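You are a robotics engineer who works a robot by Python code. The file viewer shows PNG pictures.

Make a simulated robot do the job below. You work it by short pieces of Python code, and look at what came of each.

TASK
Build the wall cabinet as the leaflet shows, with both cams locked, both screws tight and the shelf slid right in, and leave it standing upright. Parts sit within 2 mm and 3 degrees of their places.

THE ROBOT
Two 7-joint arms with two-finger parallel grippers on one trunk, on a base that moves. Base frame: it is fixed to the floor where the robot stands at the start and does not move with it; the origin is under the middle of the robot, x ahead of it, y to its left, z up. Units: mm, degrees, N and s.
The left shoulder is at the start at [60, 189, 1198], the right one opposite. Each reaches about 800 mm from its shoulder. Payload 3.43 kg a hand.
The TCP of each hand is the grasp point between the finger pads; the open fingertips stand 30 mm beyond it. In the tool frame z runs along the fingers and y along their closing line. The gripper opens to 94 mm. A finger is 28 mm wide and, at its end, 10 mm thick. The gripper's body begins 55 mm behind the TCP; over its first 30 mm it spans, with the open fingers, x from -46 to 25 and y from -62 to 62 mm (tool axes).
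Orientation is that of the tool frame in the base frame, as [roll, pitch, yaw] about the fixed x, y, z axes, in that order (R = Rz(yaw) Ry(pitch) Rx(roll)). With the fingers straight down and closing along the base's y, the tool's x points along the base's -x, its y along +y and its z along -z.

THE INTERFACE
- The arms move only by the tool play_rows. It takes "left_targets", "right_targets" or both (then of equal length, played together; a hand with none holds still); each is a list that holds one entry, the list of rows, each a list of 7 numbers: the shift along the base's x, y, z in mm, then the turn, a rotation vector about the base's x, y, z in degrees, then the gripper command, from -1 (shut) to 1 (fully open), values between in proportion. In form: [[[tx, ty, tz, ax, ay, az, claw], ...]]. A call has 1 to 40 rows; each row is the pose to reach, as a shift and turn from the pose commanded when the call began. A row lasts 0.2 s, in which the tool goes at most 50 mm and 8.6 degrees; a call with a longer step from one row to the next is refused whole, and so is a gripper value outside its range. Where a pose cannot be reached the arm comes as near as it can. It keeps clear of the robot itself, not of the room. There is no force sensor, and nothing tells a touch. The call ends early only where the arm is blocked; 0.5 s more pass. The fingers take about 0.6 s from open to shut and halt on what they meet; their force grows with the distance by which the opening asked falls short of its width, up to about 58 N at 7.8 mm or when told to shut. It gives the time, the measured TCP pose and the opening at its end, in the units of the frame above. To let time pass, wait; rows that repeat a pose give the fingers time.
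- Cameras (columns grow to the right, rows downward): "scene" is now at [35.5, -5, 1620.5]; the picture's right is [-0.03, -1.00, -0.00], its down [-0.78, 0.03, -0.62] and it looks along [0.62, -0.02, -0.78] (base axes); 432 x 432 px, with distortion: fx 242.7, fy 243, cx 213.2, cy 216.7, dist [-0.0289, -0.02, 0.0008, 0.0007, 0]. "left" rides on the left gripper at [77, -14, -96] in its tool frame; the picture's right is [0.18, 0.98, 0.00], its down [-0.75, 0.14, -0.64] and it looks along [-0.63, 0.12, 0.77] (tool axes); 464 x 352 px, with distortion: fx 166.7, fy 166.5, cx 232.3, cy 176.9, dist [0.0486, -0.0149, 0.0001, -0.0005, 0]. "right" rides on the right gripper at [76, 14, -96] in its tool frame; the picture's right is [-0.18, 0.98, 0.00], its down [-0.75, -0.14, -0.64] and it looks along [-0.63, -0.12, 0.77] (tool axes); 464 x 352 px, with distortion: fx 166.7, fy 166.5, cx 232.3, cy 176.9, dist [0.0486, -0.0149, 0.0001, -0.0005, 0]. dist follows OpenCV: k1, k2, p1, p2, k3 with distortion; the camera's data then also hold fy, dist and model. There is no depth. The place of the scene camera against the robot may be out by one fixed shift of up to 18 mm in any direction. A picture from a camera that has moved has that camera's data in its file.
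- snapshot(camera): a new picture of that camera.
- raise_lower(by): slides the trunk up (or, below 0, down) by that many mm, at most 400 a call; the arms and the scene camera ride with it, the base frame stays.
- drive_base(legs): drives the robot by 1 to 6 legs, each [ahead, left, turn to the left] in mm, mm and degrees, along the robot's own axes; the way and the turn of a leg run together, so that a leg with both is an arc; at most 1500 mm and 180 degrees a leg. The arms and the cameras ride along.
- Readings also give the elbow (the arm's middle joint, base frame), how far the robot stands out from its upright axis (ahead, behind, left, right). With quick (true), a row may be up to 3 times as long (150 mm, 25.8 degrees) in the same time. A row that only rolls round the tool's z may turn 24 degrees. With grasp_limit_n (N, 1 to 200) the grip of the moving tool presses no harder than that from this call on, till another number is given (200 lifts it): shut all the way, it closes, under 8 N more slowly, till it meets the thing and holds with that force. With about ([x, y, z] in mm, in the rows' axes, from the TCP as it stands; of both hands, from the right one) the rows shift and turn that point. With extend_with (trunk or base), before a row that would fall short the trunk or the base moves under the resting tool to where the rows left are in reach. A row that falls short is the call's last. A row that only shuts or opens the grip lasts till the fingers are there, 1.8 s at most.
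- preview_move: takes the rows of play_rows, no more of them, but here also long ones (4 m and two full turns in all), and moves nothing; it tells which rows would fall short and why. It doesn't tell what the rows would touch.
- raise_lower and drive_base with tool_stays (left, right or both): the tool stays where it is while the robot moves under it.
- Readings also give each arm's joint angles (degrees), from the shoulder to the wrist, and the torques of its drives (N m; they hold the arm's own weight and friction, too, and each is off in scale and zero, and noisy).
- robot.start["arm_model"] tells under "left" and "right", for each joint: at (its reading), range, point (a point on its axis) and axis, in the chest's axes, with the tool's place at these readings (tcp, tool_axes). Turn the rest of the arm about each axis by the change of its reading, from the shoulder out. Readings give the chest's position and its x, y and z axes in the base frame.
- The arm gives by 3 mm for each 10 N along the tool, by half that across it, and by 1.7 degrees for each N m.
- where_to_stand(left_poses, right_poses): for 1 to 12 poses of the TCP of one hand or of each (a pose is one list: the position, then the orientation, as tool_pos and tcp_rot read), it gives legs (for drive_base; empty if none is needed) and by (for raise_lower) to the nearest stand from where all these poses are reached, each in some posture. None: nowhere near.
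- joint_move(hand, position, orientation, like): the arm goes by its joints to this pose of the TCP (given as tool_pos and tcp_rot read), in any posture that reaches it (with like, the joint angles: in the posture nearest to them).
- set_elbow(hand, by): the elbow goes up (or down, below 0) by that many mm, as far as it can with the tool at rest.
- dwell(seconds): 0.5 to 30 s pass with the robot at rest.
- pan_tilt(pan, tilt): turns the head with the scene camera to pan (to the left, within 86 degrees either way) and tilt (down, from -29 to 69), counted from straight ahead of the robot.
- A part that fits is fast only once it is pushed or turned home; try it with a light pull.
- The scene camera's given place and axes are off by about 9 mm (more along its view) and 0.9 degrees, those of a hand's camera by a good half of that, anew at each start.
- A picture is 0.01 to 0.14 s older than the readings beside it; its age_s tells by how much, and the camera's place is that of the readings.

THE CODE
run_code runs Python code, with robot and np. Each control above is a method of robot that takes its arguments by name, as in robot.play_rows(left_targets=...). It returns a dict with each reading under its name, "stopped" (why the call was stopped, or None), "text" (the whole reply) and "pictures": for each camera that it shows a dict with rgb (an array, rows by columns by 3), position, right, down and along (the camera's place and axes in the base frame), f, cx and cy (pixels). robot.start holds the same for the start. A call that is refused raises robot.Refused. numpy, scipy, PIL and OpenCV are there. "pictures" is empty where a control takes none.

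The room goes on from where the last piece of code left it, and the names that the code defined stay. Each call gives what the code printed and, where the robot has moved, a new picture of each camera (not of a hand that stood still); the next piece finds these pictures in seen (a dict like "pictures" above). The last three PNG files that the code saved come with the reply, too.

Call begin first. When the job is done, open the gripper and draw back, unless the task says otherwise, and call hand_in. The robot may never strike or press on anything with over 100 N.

Request:
begin()

```text
The code runs in /workdir/runs/start0.
time: 0.0
left_tool_pos: [348.6, -35.7, 1161.6]
left_tcp_rot: [-180.0, 0.1, -179.9]
left_grip_width: 94.4
left_joint angles: [-37.8, 15.4, 1.7, 107.8, 0.0, 55.0, 37.8]
left_joint torques: [0.1, -9.51, -7.59, -5.38, 0.06, -0.04, 0.03]
left_elbow: [158.2, 116.9, 1492.7]
right_tool_pos: [162.9, -430.6, 1159.6]
right_tcp_rot: [180.0, 0.0, -179.9]
right_grip_width: 94.0
right_joint angles: [67.0, 1.9, -3.8, 132.7, 0.0, 49.1, -67.0]
right_joint torques: [-0.01, -7.21, -4.91, -4.95, -0.06, -0.01, 0.06]
right_elbow: [73.4, -221.6, 1516.8]
trunk travel left (down, up): [-770.0, 220.0]
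robot x, y, heading: [-2.5, -0.6, -0.3]
stands out: [401.0, 230.0, 280.0, 493.0]
chest position: [0.9, -1.3, 1199.1]
chest axes: [[1.0, 0.0, -0.0005], [0.0, 1.0, 0.0011], [0.0005, -0.0011, 1.0]]
head pan, tilt: [-2.0, 51.5]
at 0 s; pictures: scene, right, left
```

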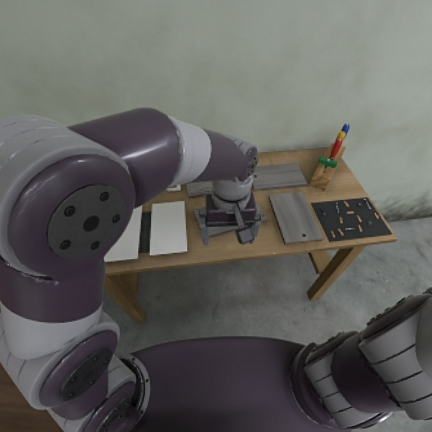

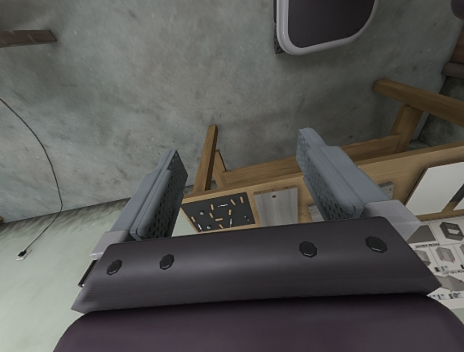

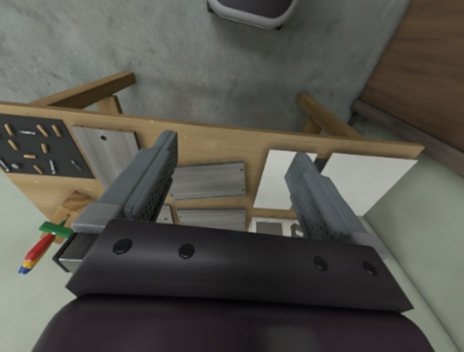

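```python
import json
for k,v in robot.start.items():
    if k not in ('pictures','text'): print(k, v)
for k,p in robot.start['pictures'].items():
    print(k,{a:(b if a!='rgb' else b.shape) for a,b in p.items()})
import os; print(os.getcwd(), os.listdir('.'))
print([m for m in dir(robot) if not m.startswith('_')])
```

```text
stopped None
time 0.0
left_tool_pos [348.6, -35.7, 1161.6]
left_tcp_rot [-180.0, 0.1, -179.9]
left_grip_width 94.4
left_joint angles [-37.8, 15.4, 1.7, 107.8, 0.0, 55.0, 37.8]
left_joint torques [0.1, -9.51, -7.59, -5.38, 0.06, -0.04, 0.03]
left_elbow [158.2, 116.9, 1492.7]
right_tool_pos [162.9, -430.6, 1159.6]
right_tcp_rot [180.0, 0.0, -179.9]
right_grip_width 94.0
right_joint angles [67.0, 1.9, -3.8, 132.7, 0.0, 49.1, -67.0]
right_joint torques [-0.01, -7.21, -4.91, -4.95, -0.06, -0.01, 0.06]
right_elbow [73.4, -221.6, 1516.8]
trunk travel left (down, up) [-770.0, 220.0]
robot x, y, heading [-2.5, -0.6, -0.3]
stands out [401.0, 230.0, 280.0, 493.0]
chest position [0.9, -1.3, 1199.1]
chest axes [[1.0, 0.0, -0.0005], [0.0, 1.0, 0.0011], [0.0005, -0.0011, 1.0]]
head pan, tilt [-2.0, 51.5]
arm_model {'left': {'at': [-37.77, 15.42, 1.66, 107.79, -0.03, 55.01, 37.79], 'range': [[-129.0, 129.0], [-18.0, 155.0], [-26.0, 95.0], [2.0, 147.0], [-164.0, 164.0], [-115.0, 55.0], [-172.0, 172.0]], 'point': [[59.5, 190.0, -99.8], [59.4, 190.1, 0.2], [92.7, 164.4, 153.3], [155.7, 115.7, 295.0], [227.5, 60.1, 274.0], [346.9, -32.5, 169.1], [347.1, -32.6, 99.1]], 'axis': [[-0.0005, 0.0011, 1.0], [0.6125, 0.7905, -0.0006], [0.6125, 0.7905, -0.0006], [0.6125, 0.7905, -0.0006], [-0.6489, 0.5032, 0.5708], [0.6127, 0.7903, -0.0001], [-0.0025, 0.0021, 1.0]], 'slides': [False, False, False, False, False, False, False], 'tcp': [347.4, -32.9, -35.9], 'tool_axes': [[-1.0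, 0.0, -0.0025], [0.0, 1.0, -0.0021], [0.0025, -0.0021, -1.0]]}, 'right': {'at': [67.03, 1.91, -3.76, 132.74, -0.01, 49.09, -67.04], 'range': [[-129.0, 129.0], [-18.0, 155.0], [-26.0, 95.0], [2.0, 147.0], [-164.0, 164.0], [-115.0, 55.0], [-172.0, 172.0]], 'point': [[59.5, -187.6, -99.4], [59.4, -187.5, 0.6], [61.4, -192.2, 159.3], [72.9, -219.3, 319.1], [107.3, -300.4, 288.8], [161.6, -428.6, 168.5], [161.6, -428.7, 98.5]], 'axis': [[0.0005, -0.0011, -1.0], [0.9207, 0.3902, 0.0], [0.9207, 0.3902, 0.0], [0.9207, 0.3902, 0.0], [0.2953, -0.6966, -0.6538], [0.9207, 0.3903, -0.0001], [0.0005, -0.0013, -1.0]], 'slides': [False, False, False, False, False, False, False], 'tcp': [161.7, -428.8, -36.5], 'tool_axes': [[-1.0, -0.0001, -0.0005], [-0.0001, 1.0, -0.0013], [0.0005, -0.0013, -1.0]]}}
scene {'position': array([  35.5,   -5. , 1620.5]), 'right': array([-0.0347, -0.9994, -0.0011]), 'down': array([-0.7822,  0.0278, -0.6224]), 'along': array([ 0.622 , -0.0208, -0.7827]), 'f': 242.7, 'cx': 213.2, 'cy': 216.7, 'fy': 243.0, 'dist': array([-0.0289, -0.02  ,  0.0008,  0.0007,  0.    ]), 'model': 'radial', 'age_s': 0.053, 'rgb': (432, 432, 3)}
right {'position': array([  85.3, -419.1, 1256.4]), 'right': array([0.1841, 0.9829, 0.0024]), 'down': array([ 0.7539, -0.1427,  0.6412]), 'along': array([ 0.6307, -0.1162, -0.7673]), 'f': 166.7, 'cx': 232.3, 'cy': 176.9, 'fy': 166.5, 'dist': array([ 0.0486, -0.0149,  0.0001, -0.0005,  0.    ]), 'model': 'radial', 'age_s': 0.042, 'rgb': (352, 464, 3)}
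left {'position': array([ 271.8,  -49. , 1256.9]), 'right': array([-1.848e-01,  9.828e-01,  3.000e-04]), 'down': array([0.7529, 0.1413, 0.6428]), 'along': array([ 0.6316,  0.1191, -0.766 ]), 'f': 166.7, 'cx': 232.3, 'cy': 176.9, 'fy': 166.5, 'dist': array([ 0.0486, -0.0149,  0.0001, -0.0005,  0.    ]), 'model': 'radial', 'age_s': 0.025, 'rgb': (352, 464, 3)}
/workdir/runs/start0 ['now.json', '.link', '.new', '.mark', '.shown', 'printed.txt', 'pics']
['Refused', 'start']
at 0 s; pictures: none, as the robot has not moved
```

```python
lib = r'''
import numpy as np, cv2, time
from PIL import Image, ImageDraw
from scipy.spatial.transform import Rotation as Rot
np.set_printoptions(precision=2, suppress=True, linewidth=160)
S = {'r': None}
def upd(r):
    if S['r'] is None: S['r'] = {}
    for k,v in r.items():
        if k not in ('pictures',): S['r'][k]=v
    return r
def rpy2R(rpy): return Rot.from_euler('xyz', rpy, degrees=True).as_matrix()
def R2rpy(R): return Rot.from_matrix(R).as_euler('xyz', degrees=True)
def pos(h): return np.array(S['r'][h+'_tool_pos'],float)
def rot(h): return rpy2R(S['r'][h+'_tcp_rot'])
def Rx(a): return Rot.from_euler('x',a,degrees=True).as_matrix()
def Ry(a): return Rot.from_euler('y',a,degrees=True).as_matrix()
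def Rz(a): return Rot.from_euler('z',a,degrees=True).as_matrix()
def unit(v):
    v=np.array(v,float); return v/np.linalg.norm(v)
def Kof(p): return np.array([[p['f'],0,p['cx']],[0,p['fy'],p['cy']],[0,0,1.]])
def Rcam(p):
    M=np.array([p['right'],p['down'],p['along']],float).T
    U,_,Vt=np.linalg.svd(M); return U@Vt
def ray(p,uv):
    n=cv2.undistortPoints(np.array(uv,float).reshape(-1,1,2),Kof(p),np.array(p['dist'],float)).reshape(-1,2)
    d=np.c_[n,np.ones(len(n))]@Rcam(p).T
    return d/np.linalg.norm(d,axis=1)[:,None]
def onz(p,uv,z):
    d=ray(p,uv); o=np.array(p['position'],float)
    return o+d*((z-o[2])/d[:,2])[:,None]
def onplane(p,uv,p0,n):
    d=ray(p,uv); o=np.array(p['position'],float); n=np.array(n,float)
    return o+d*(((np.array(p0)-o)@n)/(d@n))[:,None]
def proj(p,P):
    P=np.array(P,float).reshape(-1,3)
    c=(P-np.array(p['position'],float))@Rcam(p)
    uv,_=cv2.projectPoints(c,np.zeros(3),np.zeros(3),Kof(p),np.array(p['dist'],float))
    return uv.reshape(-1,2)
def tri(obs):
    A=np.zeros((3,3)); b=np.zeros(3)
    for p,uv in obs:
        d=ray(p,[uv])[0]; M=np.eye(3)-np.outer(d,d); A+=M; b+=M@np.array(p['position'],float)
    X=np.linalg.solve(A,b)
    return X,[proj(p,X)[0]-uv for p,uv in obs]
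def zoom(p,box=None,s=3,name='z.png',pts=None,rot180=False,grid=20,gain=1.0):
    im=p['rgb'] if isinstance(p,dict) else p
    if gain!=1.0: im=np.clip(im.astype(float)*gain,0,255).astype(np.uint8)
    H,W=im.shape[:2]
    if box is None: box=(0,0,W,H)
    x0,y0,x1,y1=[int(v) for v in box]
    x0=max(x0,0);y0=max(y0,0);x1=min(x1,W);y1=min(y1,H)
    I=Image.fromarray(im[y0:y1,x0:x1]).resize(((x1-x0)*s,(y1-y0)*s),Image.BICUBIC)
    d=ImageDraw.Draw(I)
    if pts is not None:
        for u,v in np.array(pts).reshape(-1,2):
            X=(u-x0+.5)*s;Y=(v-y0+.5)*s
            d.line([X-4,Y,X+4,Y],fill=(255,0,0));d.line([X,Y-4,X,Y+4],fill=(255,0,0))
    if rot180: I=I.rotate(180)
    elif grid:
        for u in range((x0//grid+1)*grid,x1,grid):
            X=(u-x0+.5)*s; d.line([X,0,X,6],fill=(255,255,0)); d.text((X-8,7),str(u),fill=(255,255,0))
        for v in range((y0//grid+1)*grid,y1,grid):
            Y=(v-y0+.5)*s; d.line([0,Y,6,Y],fill=(255,255,0)); d.text((8,Y-5),str(v),fill=(255,255,0))
    I.save(name); return I
def ortho(p,xr,yr,z,res=0.5,name='o.png',grid=20,gain=1.0,pts=None):
    # top view: picture up = +x, picture right = -y
    xs=np.arange(xr[1],xr[0],-res); ys=np.arange(yr[1],yr[0],-res)
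    Y,X=np.meshgrid(ys,xs); P=np.c_[X.ravel(),Y.ravel(),np.full(X.size,z)]
    c=(P-np.array(p['position'],float))@Rcam(p)
    x=c[:,0]/c[:,2];y=c[:,1]/c[:,2];r2=x*x+y*y;k1,k2,p1,p2,k3=p['dist']
    f=1+k1*r2+k2*r2*r2
    u=p['f']*(x*f+2*p1*x*y+p2*(r2+2*x*x))+p['cx']; v=p['fy']*(y*f+p1*(r2+2*y*y)+2*p2*x*y)+p['cy']
    bad=(c[:,2]<=1)|(r2>3.3); u[bad]=-9;v[bad]=-9
    im=cv2.remap(p['rgb'],u.reshape(X.shape).astype(np.float32),v.reshape(X.shape).astype(np.float32),cv2.INTER_CUBIC)
    if gain!=1.0: im=np.clip(im.astype(float)*gain,0,255).astype(np.uint8)
    I=Image.fromarray(im); d=ImageDraw.Draw(I)
    if grid:
        for yy in range(int(np.ceil(yr[0]/grid))*grid,int(yr[1]),grid):
            U=(yr[1]-yy)/res; d.line([U,0,U,6],fill=(255,255,0)); d.text((U-10,7),str(yy),fill=(255,255,0))
        for xx in range(int(np.ceil(xr[0]/grid))*grid,int(xr[1]),grid):
            V=(xr[1]-xx)/res; d.line([0,V,6,V],fill=(255,255,0)); d.text((8,V-5),str(xx),fill=(255,255,0))
    if pts is not None:
        for q in pts:
            U=(yr[1]-q[1])/res;V=(xr[1]-q[0])/res
            d.line([U-4,V,U+4,V],fill=(255,0,0));d.line([U,V-4,U,V+4],fill=(255,0,0))
    if name: I.save(name)
    return I
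'''
open('lib1.py','w').write(lib); exec(lib)
upd(robot.start)
r=robot.preview_move(left_targets=[[[-100,460,0,0,0,0,1]]]); print(r['text'])
rows=[[-100*k/12,460*k/12,0,0,0,0,1] for k in range(1,13)]
r=upd(robot.play_rows(left_targets=[rows])); print(r['text'])
```

```text
every row is in reach
time: 3.0
left_tool_pos: [246.7, 425.1, 1160.2]
left_tcp_rot: [-179.9, 0.1, -179.9]
left_grip_width: 94.4
left_joint angles: [51.9, 3.1, 6.1, 119.4, 0.2, 51.4, -52.1]
left_joint torques: [0.06, -7.54, -6.1, -4.6, -0.01, -0.11, 0.06]
left_elbow: [101.3, 244.1, 1507.0]
right_tool_pos: [162.3, -430.5, 1159.3]
right_tcp_rot: [180.0, 0.0, -179.9]
right_grip_width: 94.0
right_joint angles: [67.0, 2.0, -3.7, 132.7, 0.0, 49.2, -67.0]
right_joint torques: [-0.08, -7.35, -4.88, -4.84, -0.07, -0.03, 0.09]
right_elbow: [73.4, -221.6, 1516.8]
left joints allow a turn about the tool's z of: [120.0, -220.0]
trunk travel left (down, up): [-770.0, 220.0]
robot x, y, heading: [-2.5, -0.6, -0.3]
stands out: [298.0, 230.0, 488.0, 493.0]
chest position: [0.1, 0.1, 1197.7]
chest axes: [[1.0, 0.0, -0.0001], [0.0, 1.0, 0.0003], [0.0001, -0.0003, 1.0]]
head pan, tilt: [-2.0, 51.5]
at 3 s; pictures: scene, left
```

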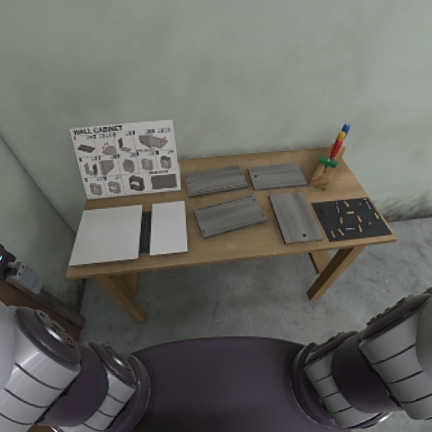

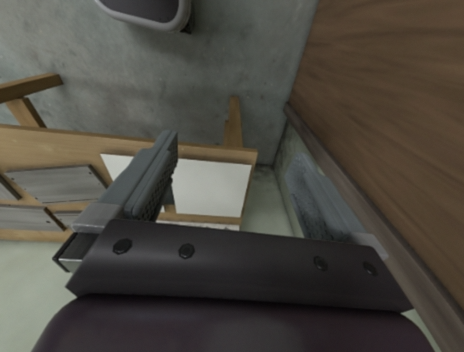

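```python
p0=seen['scene']
zoom(p0,(55,110,235,290),6,'a.png'); zoom(p0,(220,110,410,290),6,'b.png')
```

```text
at 3 s; pictures: a.png, b.png
```

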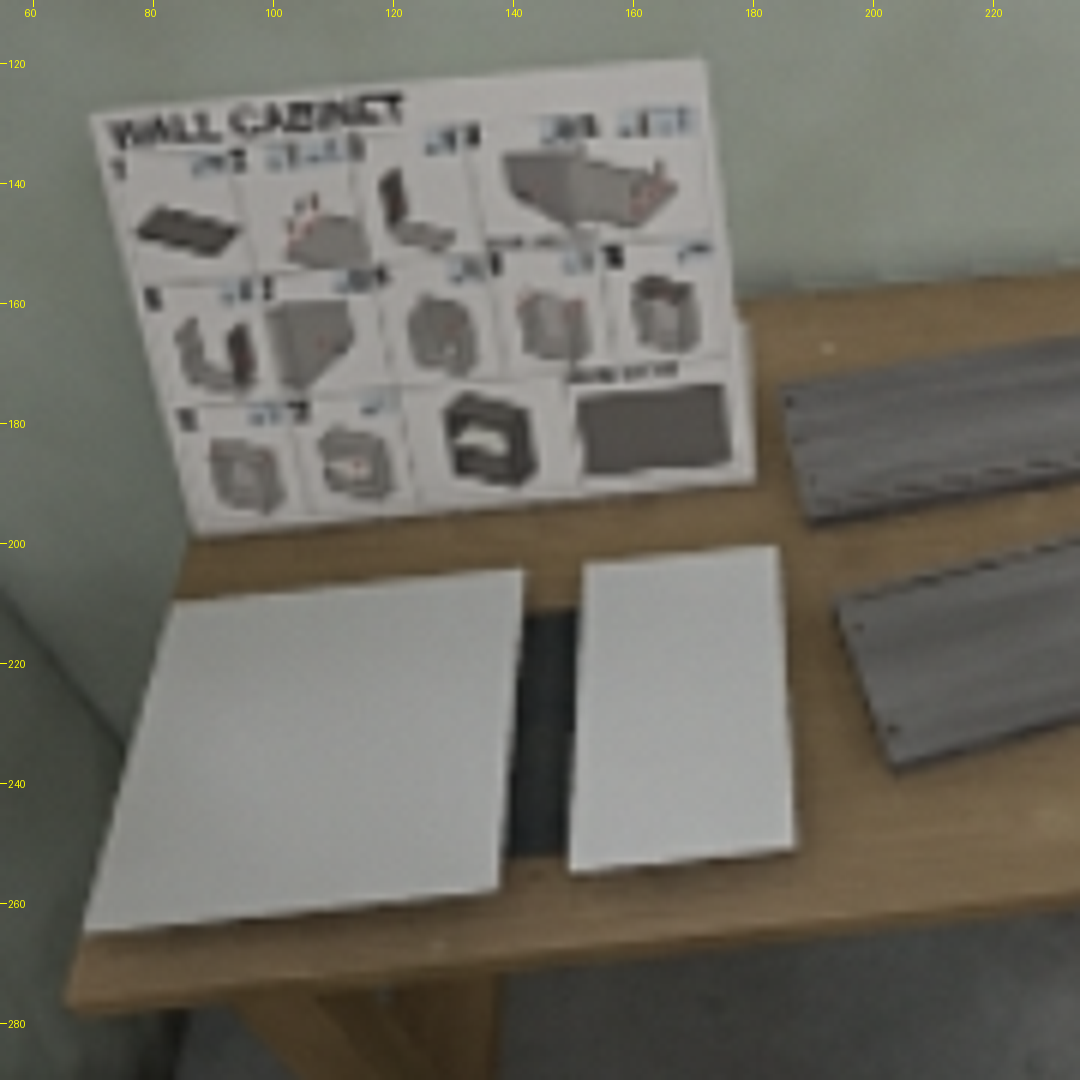

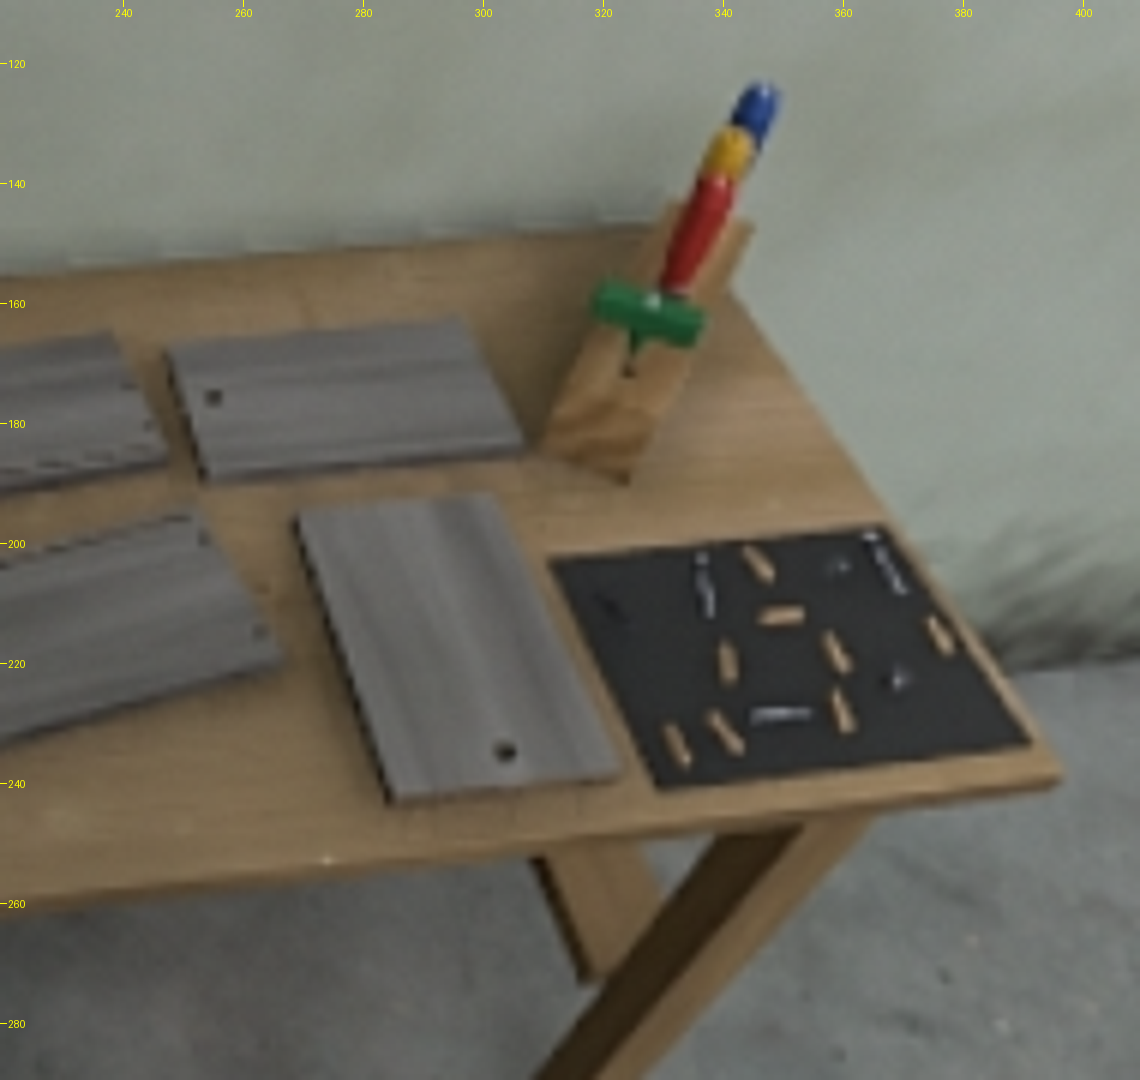

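```python
pl=seen['left']; pl0=robot.start['pictures']['left']; pr0=robot.start['pictures']['right']
zoom(pl,(0,100,300,260),4,'a.png'); zoom(pl0,(0,80,464,260),3,'b.png')
```

```text
at 3 s; pictures: a.png, b.png
```

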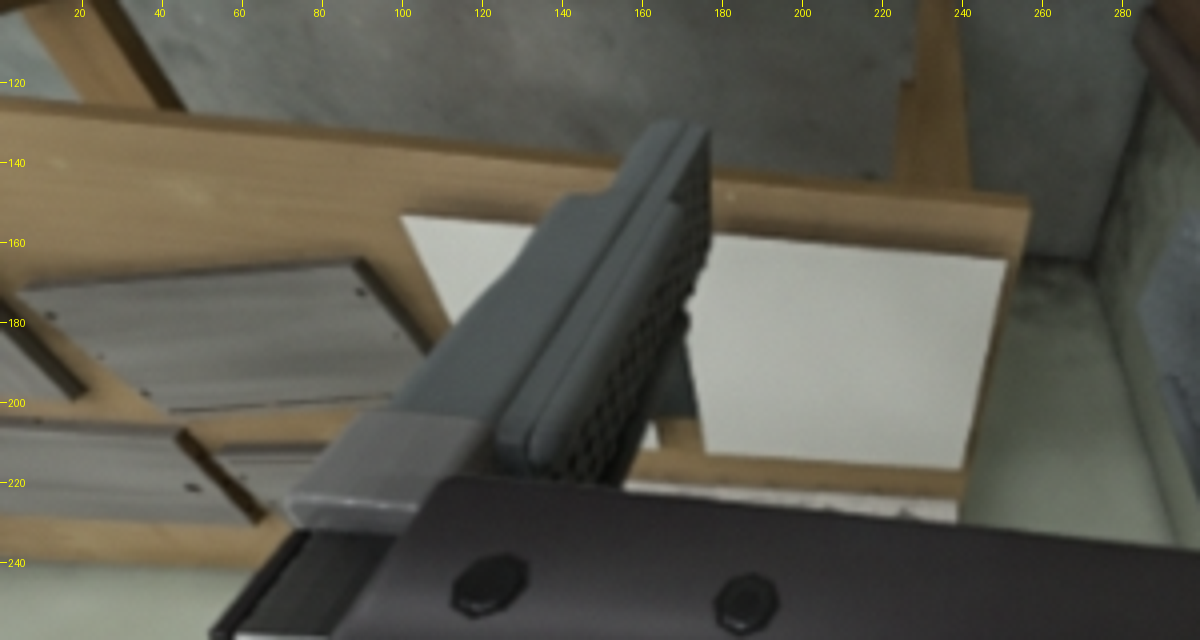

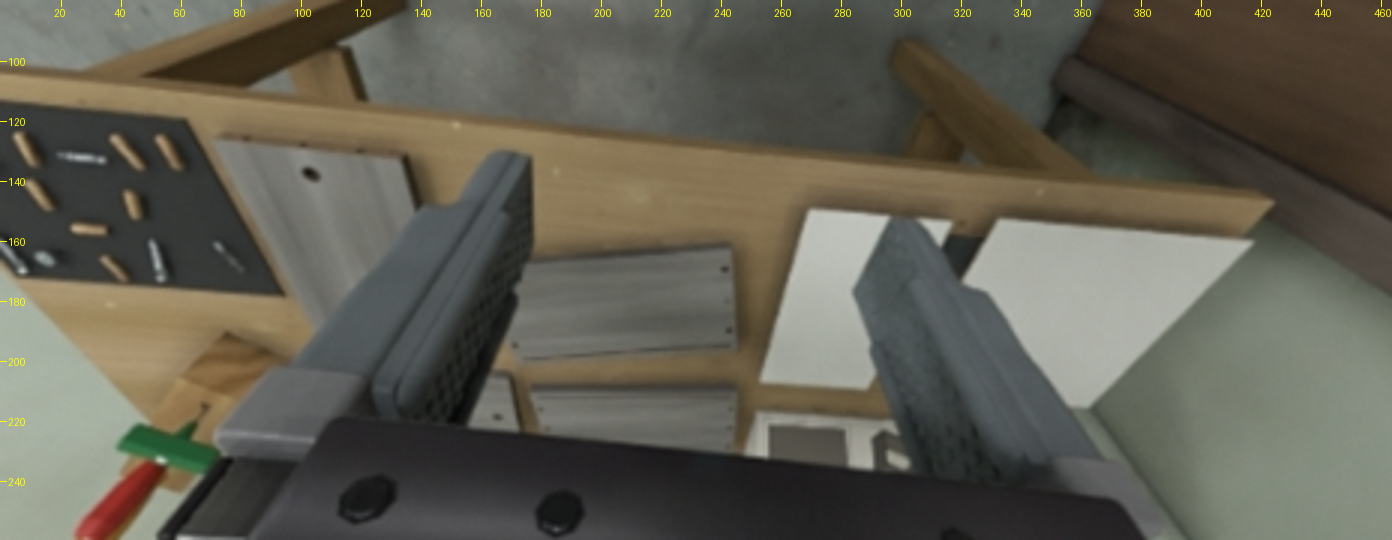

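```python
print(tri([(p0,(68.3,264.5)),(pl,(251,164.3)),(pl0,(417,159.5))]))
print(tri([(p0,(187,250.5)),(pl,(99.5,153)),(pl0,(269,149))]))
print(tri([(p0,(65.5,275.5)),(pl,(257,152)),(pl0,(424,146.5))]))
print(tri([(p0,(203.3,231)),(pl,(89.5,172.5)),(pl0,(241,169))]))
print(tri([(p0,(303.7,234.5)),(pl0,(103,137))]))
```

```text
(array([449.44, 514.24, 846.07]), [array([-3.84,  0.53]), array([-2.39,  0.02]), array([-3.03, -0.27])])
(array([492.23,  88.02, 846.09]), [array([-3.08,  0.92]), array([-1.47,  0.51]), array([-3.36, -0.06])])
(array([417.5 , 525.63, 823.81]), [array([-4.12,  0.59]), array([-2.64,  0.05]), array([-3.15, -0.24])])
(array([584.5 ,  27.8 , 834.86]), [array([-2.87,  1.02]), array([-0.94,  0.58]), array([-3.18,  0.05])])
(array([ 608.35, -415.55,  749.42]), [array([-0.01,  1.34]), array([-0.26,  1.77])])
at 3 s; pictures: none, as the robot has not moved
```

```python
ortho(p0,(380,1100),(-750,620),820,res=1.0,name='a.png',grid=50)
print(onz(p0,[(87,198.5),(180,190)],820))
```

```text
[[797.14 542.97 820.  ]
 [834.5  122.46 820.  ]]
at 3 s; pictures: a.png
```

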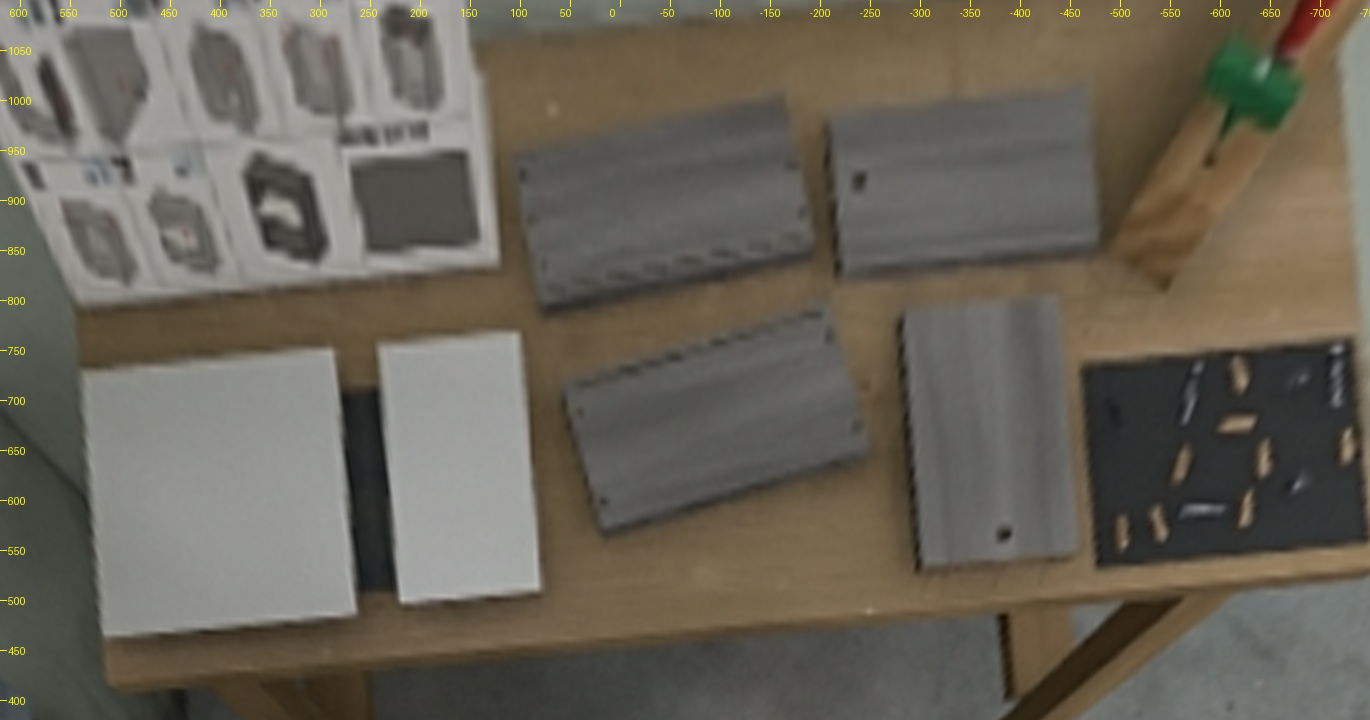

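```python
lib2 = r'''
from scipy.optimize import least_squares
AM=robot.start['arm_model']
def fk_c(h,q,full=False):
    m=AM[h]; R=np.eye(3); t=np.zeros(3); pts=[]
    for i in range(7):
        a=unit(m['axis'][i]); p=np.array(m['point'][i]); pts.append(R@p+t)
        Ri=Rot.from_rotvec(a*np.radians(q[i]-m['at'][i])).as_matrix()
        t=R@(p-Ri@p)+t; R=R@Ri
    P=R@np.array(m['tcp'])+t; RR=R@np.array(m['tool_axes']).T
    return (P,RR,np.array(pts)) if full else (P,RR)
def chest():
    return np.array(S['r']['chest position'],float), np.array(S['r']['chest axes'],float).T
def fk(h,q,ch=None,full=False):
    c,C=ch or chest(); o=fk_c(h,q,full)
    return (c+C@o[0],C@o[1],o[2]@C.T+c) if full else (c+C@o[0],C@o[1])
def joints(h): return np.array(S['r'][h+'_joint angles'],float)
def ik(h,P,R,q0=None,ch=None,w=0.02):
    rg=np.array(AM[h]['range']); q0=joints(h) if q0 is None else np.array(q0,float)
    q0=np.clip(q0,rg[:,0]+1.01,rg[:,1]-1.01)
    def f(q):
        p,r=fk(h,q,ch); return np.r_[p-P,np.degrees(Rot.from_matrix(r@R.T).as_rotvec())*4,(q-q0)*w]
    s=least_squares(f,q0,bounds=(rg[:,0]+1,rg[:,1]-1)); e=s.fun
    return s.x,np.linalg.norm(e[:3]),np.linalg.norm(e[3:6])/4
CMD={}; GRIP={'left':1.0,'right':1.0}
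def sync(h): CMD[h]=(pos(h),rot(h))
def g4w(w): return float(np.clip(w/47.0-1,-1,1))
def mkrows(h,wps,v=40,w=7.5,g=None):
    P0,R0=CMD[h]; rows=[]; Pa,Ra=P0,R0; ga=GRIP[h] if g is None else g
    for P,R in wps:
        P=Pa if P is None else np.array(P,float); R=Ra if R is None else R
        rv=Rot.from_matrix(R@Ra.T).as_rotvec()
        n=max(1,int(np.ceil(max(np.linalg.norm(P-Pa)/v,np.degrees(np.linalg.norm(rv))/w)-1e-6)))
        for k in range(1,n+1):
            rows.append((Pa+(P-Pa)*k/n,Rot.from_rotvec(rv*k/n).as_matrix()@Ra,ga))
        Pa,Ra=P,R
    return rows
def rel(h,rows):
    P0,R0=CMD[h]
    return [[float(x) for x in np.r_[P-P0,np.degrees(Rot.from_matrix(R@R0.T).as_rotvec()),g]] for P,R,g in rows]
def brief(r,hs):
    s=''
    for h in hs:
        s+=f"{h}: pos {pos(h)} rot {np.array(S['r'][h+'_tcp_rot'])} w {S['r'][h+'_grip_width']} q {np.round(joints(h))} "
    if r.get('stopped'): s+=' STOPPED: '+str(r['stopped'])
    print(f"t={r.get('time')} "+s)
def play(d,quiet=False,**kw):
    hs=list(d); n=max(len(v) for v in d.values())
    for h in hs: d[h]=d[h]+[d[h][-1]]*(n-len(d[h]))
    i=0
    while i<n:
        j=min(i+40,n)
        while j>i+1 and any(np.degrees(Rot.from_matrix(x[1]@CMD[h][1].T).magnitude())>170 for h in hs for x in d[h][i:j]): j-=1
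        r=upd(robot.play_rows(**{h+'_targets':[rel(h,d[h][i:j])] for h in hs},**kw))
        S['last']=r
        for h in hs: CMD[h]=(d[h][j-1][0],d[h][j-1][1]); GRIP[h]=d[h][j-1][2]
        if r.get('stopped'):
            print(r['text'])
            for h in hs: sync(h)
            break
        i=j
    if not quiet: brief(r,hs)
    return r
def move(h,P=None,R=None,v=40,w=7.5,g=None,quiet=False,**kw): return play({h:mkrows(h,[(P,R)],v,w,g)},quiet,**kw)
def path(h,wps,v=40,w=7.5,g=None,quiet=False,**kw): return play({h:mkrows(h,wps,v,w,g)},quiet,**kw)
def by(h,d,**kw): return move(h,CMD[h][0]+np.array(d,float),**kw)
def grip(h,g,n=1,**kw): return play({h:[(CMD[h][0],CMD[h][1],g)]*n},**kw)
def prev(h,wps):
    rows=mkrows(h,wps,300,60); return robot.preview_move(**{h+'_targets':[rel(h,rows)]})['text']
def snap(c):
    r=robot.snapshot(camera=c); upd(r); p=r['pictures'][c]
    if c!='scene': p['tp']=pos(c); p['tR']=rot(c)
    return p
def Rdown(yaw): return Rz(yaw)@rpy2R([180,0,180])
def Rzx(z,x):
    z=unit(z); x=np.array(x,float); x=unit(x-z*(x@z)); return np.array([x,np.cross(z,x),z]).T
'''
open('lib2.py','w').write(lib2); exec(lib2)
for h in ('left','right'):
    sync(h); print(fk(h,joints(h))[0],pos(h), R2rpy(fk(h,joints(h))[1]))
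Rv=Rz(5)@Ry(-70)@Rdown(0)
print(Rv)
for P in ([600,330,1080],[700,330,1030],[720,250,1000]):
    print(ik('left',np.array(P,float),Rv))
print(prev('left',[([600,330,1100],Rv)]))
```

```text
[ 245.8   426.91 1160.97] [ 246.7  425.1 1160.2] [-179.86    0.15  179.92]
[ 161.79 -428.25 1160.53] [ 162.3 -430.5 1159.3] [179.85  -0.06 179.99]
[[-0.34 -0.09  0.94]
 [-0.03  1.    0.08]
 [-0.94  0.   -0.34]]
(array([ 19.44,  33.26,  23.28, 102.07, -17.95, -49.4 ,   6.82]), np.float64(0.006287700280457158), np.float64(0.004633793638670562))
(array([ 15.34,  56.42,  12.18,  79.52, -15.57, -38.83,   8.63]), np.float64(0.0072629055472748566), np.float64(0.004789156421786248))
(array([  5.25,  60.7 ,  14.21,  73.92,  -0.35, -38.8 ,   0.15]), np.float64(0.007605716968007863), np.float64(0.004277255135655596))
every row is in reach
at 3 s; pictures: scene
```

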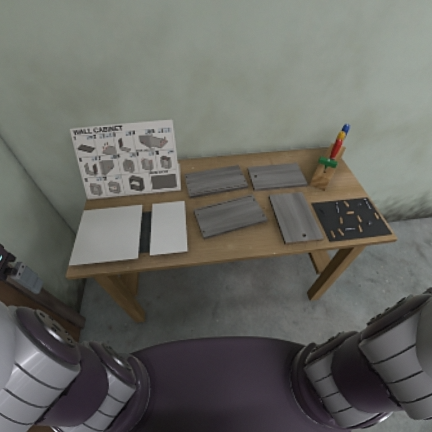

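```python
Rv=Rz(5)@Ry(-60)@Rdown(0)
move('left',[680,330,1090],Rv)
pa=snap('left'); zoom(pa,None,3,'a.png',rot180=True)
```

```text
t=6.1 left: pos [ 682.4  328.5 1089. ] rot [ 179.7   59.6 -175.3] w 94.4 q [  16.   22.   66.   37.  109.   10. -115.]
at 6 s; pictures: scene, left, a.png
```

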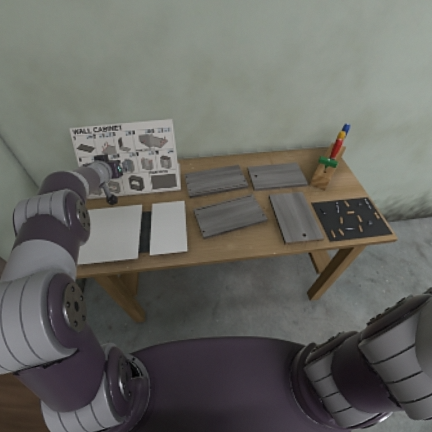

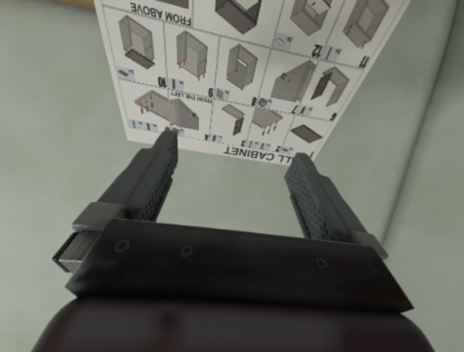

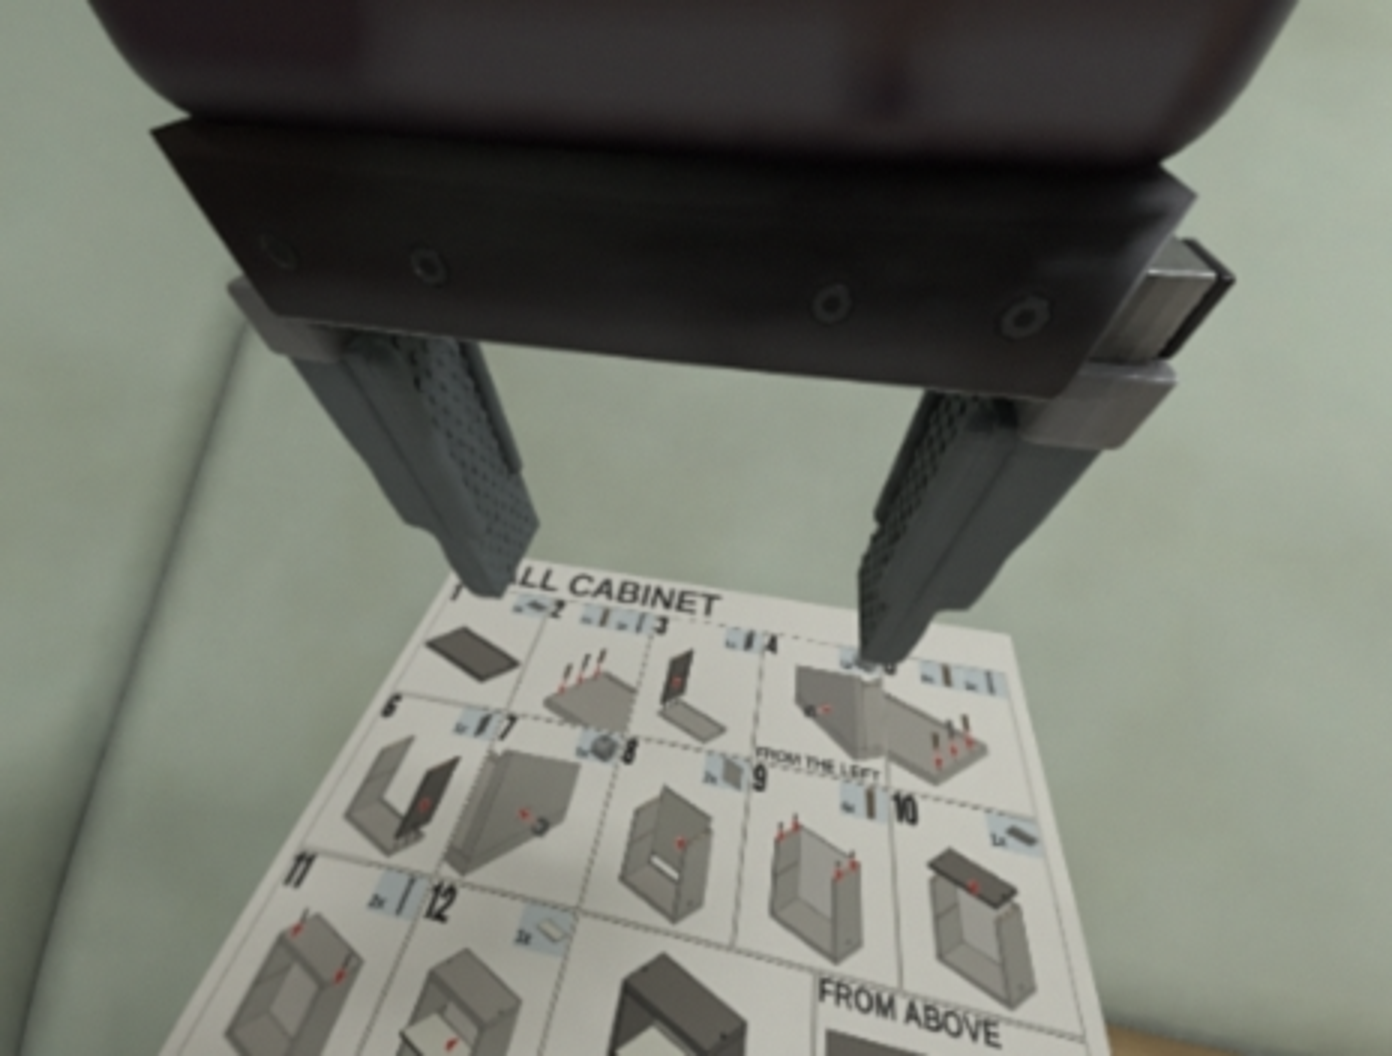

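```python
move('left',[660,230,1030],Rz(5)@Ry(-75)@Rdown(0))
pb=snap('left'); zoom(pb,(0,0,464,230),3,'a.png')
zoom(pa,(0,0,464,230),3,'b.png')
```

```text
t=7.5 left: pos [ 668.2  269.1 1053.6] rot [ 179.6   68.9 -175.9] w 94.4 q [   9.   18.   95.   12.  164.   14. -166.]
at 7 s; pictures: scene, left, a.png, b.png
```

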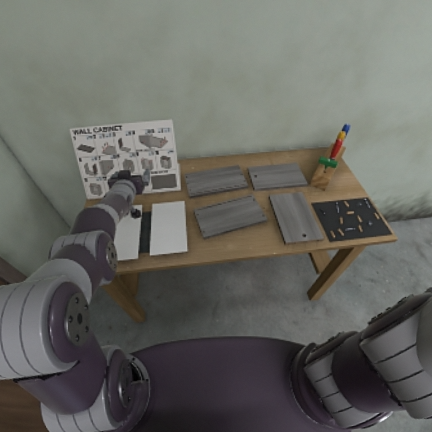

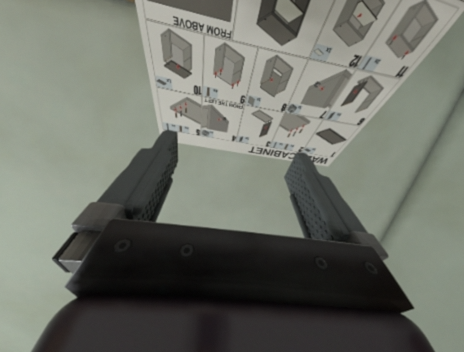

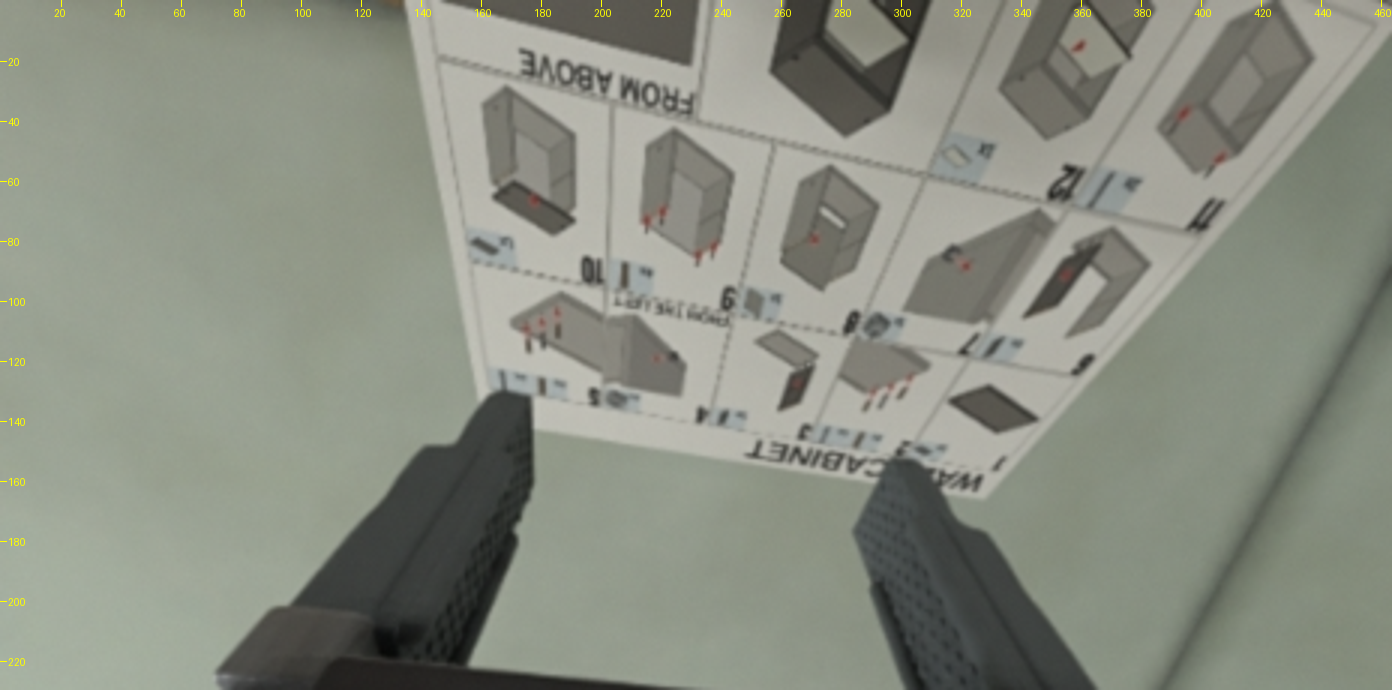

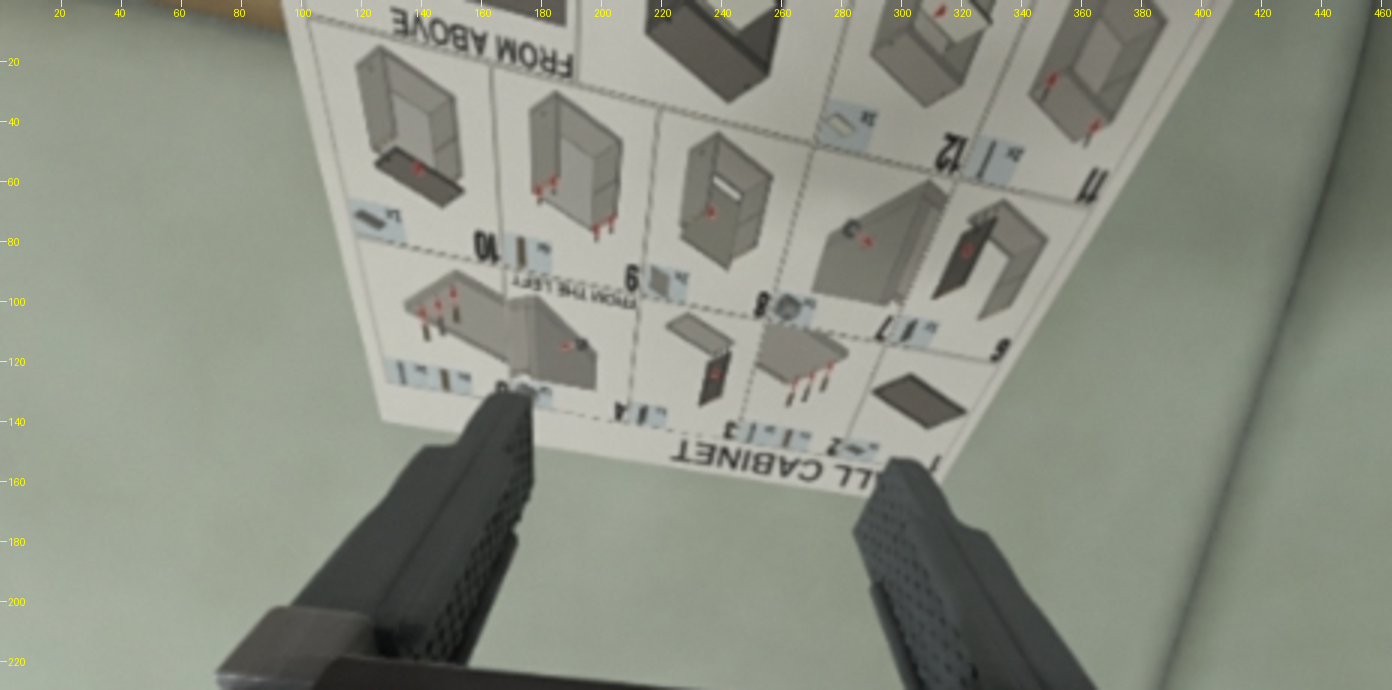

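```python
print(S['last']['text']); print({k:v for k,v in S['last'].items() if k not in('text','pictures')}.keys())
L=[]
for a,b in [((163.3,21.5),(203.5,33.5)),((220,35.5),(257.5,47)),((272,48),(308.5,57.5)),((214.5,95.5),(245,103)),((118,78.5),(155.5,86.5)),((363,67.5),(400,77)),((320,59),(355.5,68.5)),((321.5,136.5),(345.5,139.5))]:
    X,e=tri([(pa,a),(pb,b)]); L.append(X); print(X,e)
print(tri([(pa,(126.3,139.7)),(p0,(172,119))]), tri([(pb,(328,165.5)),(p0,(69.5,128.5))]))
```

```text
time: 7.5
left_tool_pos: [668.2, 269.1, 1053.6]
left_tcp_rot: [179.6, 68.9, -175.9]
left_grip_width: 94.4
left_joint angles: [8.9, 17.7, 95.4, 11.9, 163.9, 14.5, -166.1]
left_joint torques: [0.2, -12.3, -11.02, -6.57, 0.25, 0.99, 0.07]
left_elbow: [240.6, 214.1, 1255.2]
left hand out of reach, approached as far as the arm can: row 2 (row 2: joint 3, 5 at its end (1 is at the shoulder); short by 6.0 mm and 1.0 degrees)
right_tool_pos: [164.0, -430.3, 1159.8]
right_tcp_rot: [180.0, -0.1, -179.9]
right_grip_width: 94.0
right_joint angles: [67.0, 2.5, -4.7, 133.1, 0.0, 49.2, -67.0]
right_joint torques: [0.11, -7.61, -4.92, -5.09, -0.07, 0.02, 0.02]
right_elbow: [73.4, -220.0, 1518.5]
left joints allow a turn about the tool's z of: [10.0, -330.0]
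trunk travel left (down, up): [-770.0, 220.0]
robot x, y, heading: [-2.5, -0.6, -0.3]
stands out: [706.0, 230.0, 331.0, 493.0]
chest position: [1.3, 0.0, 1198.1]
chest axes: [[1.0, 0.0001, -0.0011], [-0.0001, 1.0, 0.0002], [0.0011, -0.0002, 1.0]]
head pan, tilt: [-2.0, 51.5]
dict_keys(['stopped', 'time', 'left_tool_pos', 'left_tcp_rot', 'left_grip_width', 'left_joint angles', 'left_joint torques', 'left_elbow', 'left hand out of reach, approached as far as the arm can', 'right_tool_pos', 'right_tcp_rot', 'right_grip_width', 'right_joint angles', 'right_joint torques', 'right_elbow', "left joints allow a turn about the tool's z of", 'trunk travel left (down, up)', 'robot x, y, heading', 'stands out', 'chest position', 'chest axes', 'head pan, tilt'])
[857.68 229.   909.15] [array([-0.08,  0.08]), array([ 0.08, -0.08])]
[851.97 310.03 908.52] [array([-0.49,  0.47]), array([ 0.54, -0.45])]
[849.66 393.36 905.43] [array([-0.43,  0.37]), array([ 0.5 , -0.34])]
[888.71 314.09 982.28] [array([-0.56,  0.43]), array([ 0.58, -0.42])]
[906.29 152.69 985.66] [array([-0.03,  0.02]), array([ 0.03, -0.02])]
[829.69 547.14 907.39] [array([-0.31,  0.17]), array([ 0.36, -0.14])]
[841.93 474.43 906.23] [array([-0.85,  0.57]), array([ 0.99, -0.49])]
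[ 890.65  549.37 1015.54] [array([-0.23,  0.11]), array([ 0.25, -0.09])]
(array([ 987.18,  136.83, 1087.33]), [array([-0.53, -0.46]), array([-0.25, -0.23])]) (array([ 932.5 ,  556.34, 1085.99]), [array([-3.55, -0.12]), array([-1.63,  1.1 ])])
at 7 s; pictures: none, as the robot has not moved
```

```python
lib3 = r'''
def short(r): return [k+': '+str(v) for k,v in r.items() if 'out of reach' in k or 'block' in k or 'short' in k]
KNOWN=None
def play(d,quiet=False,**kw):
    hs=list(d); n=max(len(v) for v in d.values())
    for h in hs: d[h]=d[h]+[d[h][-1]]*(n-len(d[h]))
    i=0; S['ok']=True
    while i<n:
        j=min(i+40,n)
        while j>i+1 and any(np.degrees(Rot.from_matrix(x[1]@CMD[h][1].T).magnitude())>170 for h in hs for x in d[h][i:j]): j-=1
        r=upd(robot.play_rows(**{h+'_targets':[rel(h,d[h][i:j])] for h in hs},**kw))
        S['last']=r
        for h in hs: CMD[h]=(d[h][j-1][0],d[h][j-1][1]); GRIP[h]=d[h][j-1][2]
        if r.get('stopped') or short(r):
            print('!!',r.get('stopped'),short(r)); S['ok']=False
            for h in hs: sync(h)
            brief(r,hs)
            raise RuntimeError('move did not complete')
        i=j
    if not quiet: brief(r,hs)
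    return r
def jmove(h,P,R,like=None):
    kw={} if like is None else {'like':[float(x) for x in like]}
    r=upd(robot.joint_move(hand=h,position=[float(x) for x in P],orientation=[float(x) for x in R2rpy(R)],**kw))
    S['last']=r; CMD[h]=(np.array(P,float),R); brief(r,[h])
    if short(r) or r.get('stopped') or np.linalg.norm(pos(h)-P)>6: sync(h); print(r['text']); raise RuntimeError('jmove')
    return r
def drive(legs,**kw):
    r=upd(robot.drive_base(legs=legs,**kw)); S['last']=r
    for h in ('left','right'): sync(h)
    print(r['robot x, y, heading'], r['stands out'], r.get('stopped'), short(r)); brief(r,['left','right']); return r
def trunk(b,**kw):
    r=upd(robot.raise_lower(by=b,**kw)); S['last']=r
    for h in ('left','right'): sync(h)
    print(r['chest position'], r.get('stopped'), short(r)); brief(r,['left','right']); return r
def remapP(p,P,shape,gain=1.0):
    c=(P-np.array(p['position'],float))@Rcam(p)
    x=c[:,0]/c[:,2];y=c[:,1]/c[:,2];r2=x*x+y*y;k1,k2,p1,p2,k3=p['dist']
    f=1+k1*r2+k2*r2*r2
    u=p['f']*(x*f+2*p1*x*y+p2*(r2+2*x*x))+p['cx']; v=p['fy']*(y*f+p1*(r2+2*y*y)+2*p2*x*y)+p['cy']
    bad=(c[:,2]<=1)|(r2>3.3); u[bad]=-9;v[bad]=-9
    im=cv2.remap(p['rgb'],u.reshape(shape).astype(np.float32),v.reshape(shape).astype(np.float32),cv2.INTER_CUBIC)
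    if gain!=1.0: im=np.clip(im.astype(float)*gain,0,255).astype(np.uint8)
    return im
def rect(p,O,eu,ev,ur,vr,res=0.25,name='o.png',grid=10,gain=1.0,pts=None):
    # picture right = eu, picture up = ev
    us=np.arange(ur[0],ur[1],res); vs=np.arange(vr[1],vr[0],-res); U,V=np.meshgrid(us,vs)
    P=np.array(O,float)+U.reshape(-1,1)*np.array(eu)+V.reshape(-1,1)*np.array(ev)
    I=Image.fromarray(remapP(p,P,U.shape,gain)); d=ImageDraw.Draw(I)
    if grid:
        for a in range(int(np.ceil(ur[0]/grid))*grid,int(ur[1]),grid):
            X=(a-ur[0])/res; d.line([X,0,X,6],fill=(255,255,0)); d.text((X-8,7),str(a),fill=(255,255,0))
        for a in range(int(np.ceil(vr[0]/grid))*grid,int(vr[1]),grid):
            Y=(vr[1]-a)/res; d.line([0,Y,6,Y],fill=(255,255,0)); d.text((8,Y-5),str(a),fill=(255,255,0))
    if pts is not None:
        for q in pts:
            X=(q[0]-ur[0])/res;Y=(vr[1]-q[1])/res
            d.line([X-4,Y,X+4,Y],fill=(255,0,0));d.line([X,Y-4,X,Y+4],fill=(255,0,0))
    if name: I.save(name)
    return I
def tile(ims,name,cols=None):
    cols=cols or len(ims); w=max(i.width for i in ims); h=max(i.height for i in ims); rows=-(-len(ims)//cols)
    T=Image.new('RGB',(w*cols,h*rows))
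    for k,i in enumerate(ims): T.paste(i,((k%cols)*w,(k//cols)*h))
    T.save(name); return T
'''
open('lib3.py','w').write(lib3); exec(lib3)
sync('left')
Rv=Rz(5)@Ry(-60)@Rdown(0)
q,e1,e2=ik('left',np.array([560,300,1120.]),Rv,[15,20,20,110,0,-40,0]); print(q,e1,e2)
jmove('left',np.array([560,300,1120.]),Rv,q)
drive([[150,60,5.3]])
```

```text
[ 16.31  20.19  19.15 113.67 -17.73 -33.84   9.12] 0.0027932138026989096 0.0017697186949805236
t=11.3 left: pos [ 561.6  298.9 1119.4] rot [ 179.4   59.9 -175.7] w 94.4 q [ 16.  15.  33. 104. -18. -33.   9.] 
[144.9, 64.5, 5.0] [598.0, 263.0, 362.0, 493.0] None []
t=13.3 left: pos [ 679.2  413.5 1119.9] rot [-179.8   60.1 -169.8] w 94.4 q [ 17.  15.  33. 104. -19. -34.  10.] right: pos [ 349.  -349.1 1160.9] rot [ 179.9    0.  -174.9] w 94.0 q [ 67.  -8.  18. 123.   0.  48. -67.]
at 13 s; pictures: scene, right, left
```

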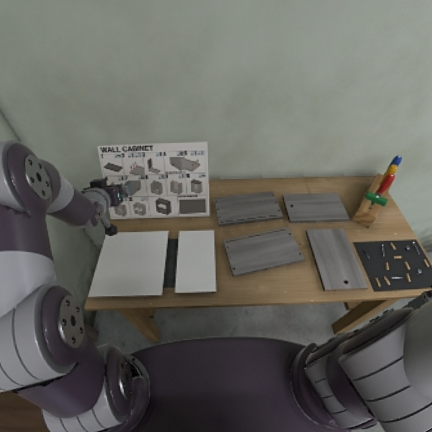

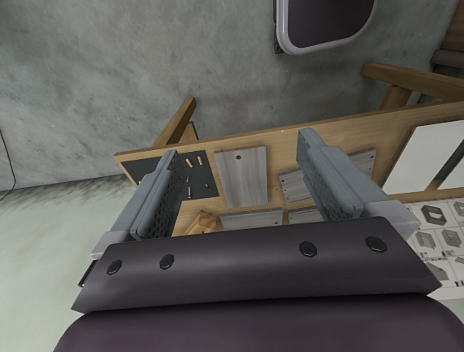

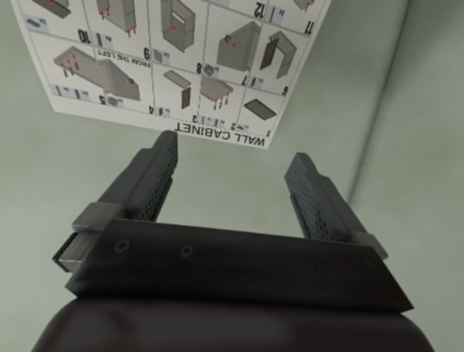

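```python
pc=snap('left')
A=np.array(L+[[987.2,136.8,1087.3],[940,556,1086]])
eu=unit([np.sin(np.radians(5)),-np.cos(np.radians(5)),0]); ef=np.array([np.cos(np.radians(5)),np.sin(np.radians(5)),0])
f_=A@ef; c=np.polyfit(A[:,2],f_,1); print(c, np.degrees(np.arctan(c[0])), f_-np.polyval(c,A[:,2]))
ev=unit(ef*c[0]+np.array([0,0,1.])); nL=np.cross(eu,ev); print(nL)
OL=ef*np.polyval(c,828)+np.array([0,0,828.])+eu*(A[-1]@eu); print(OL)
print((A-OL)@np.array([eu,ev,nL]).T)
rect(pc,OL,eu,ev,(-10,430),(80,310),0.35,'a.png',20)
```

```text
[  0.61 317.27] 31.57086246429582 [-1.57  0.19  7.05 -8.18 -6.81 -0.65  5.93 -6.18  9.95  0.26]
[-0.85 -0.07  0.52]
[781.8  542.16 828.  ]
[[318.58  94.43   1.33]
 [237.36  94.61  -0.16]
 [154.15  94.57  -6.01]
 [236.52 176.8    6.97]
 [398.84 181.48   5.8 ]
 [ -0.78  92.85   0.55]
 [ 72.71  94.92  -5.05]
 [  2.3  216.88   5.27]
 [421.72 309.55  -8.48]
 [ -0.   302.96  -0.23]]
at 13 s; pictures: a.png
```

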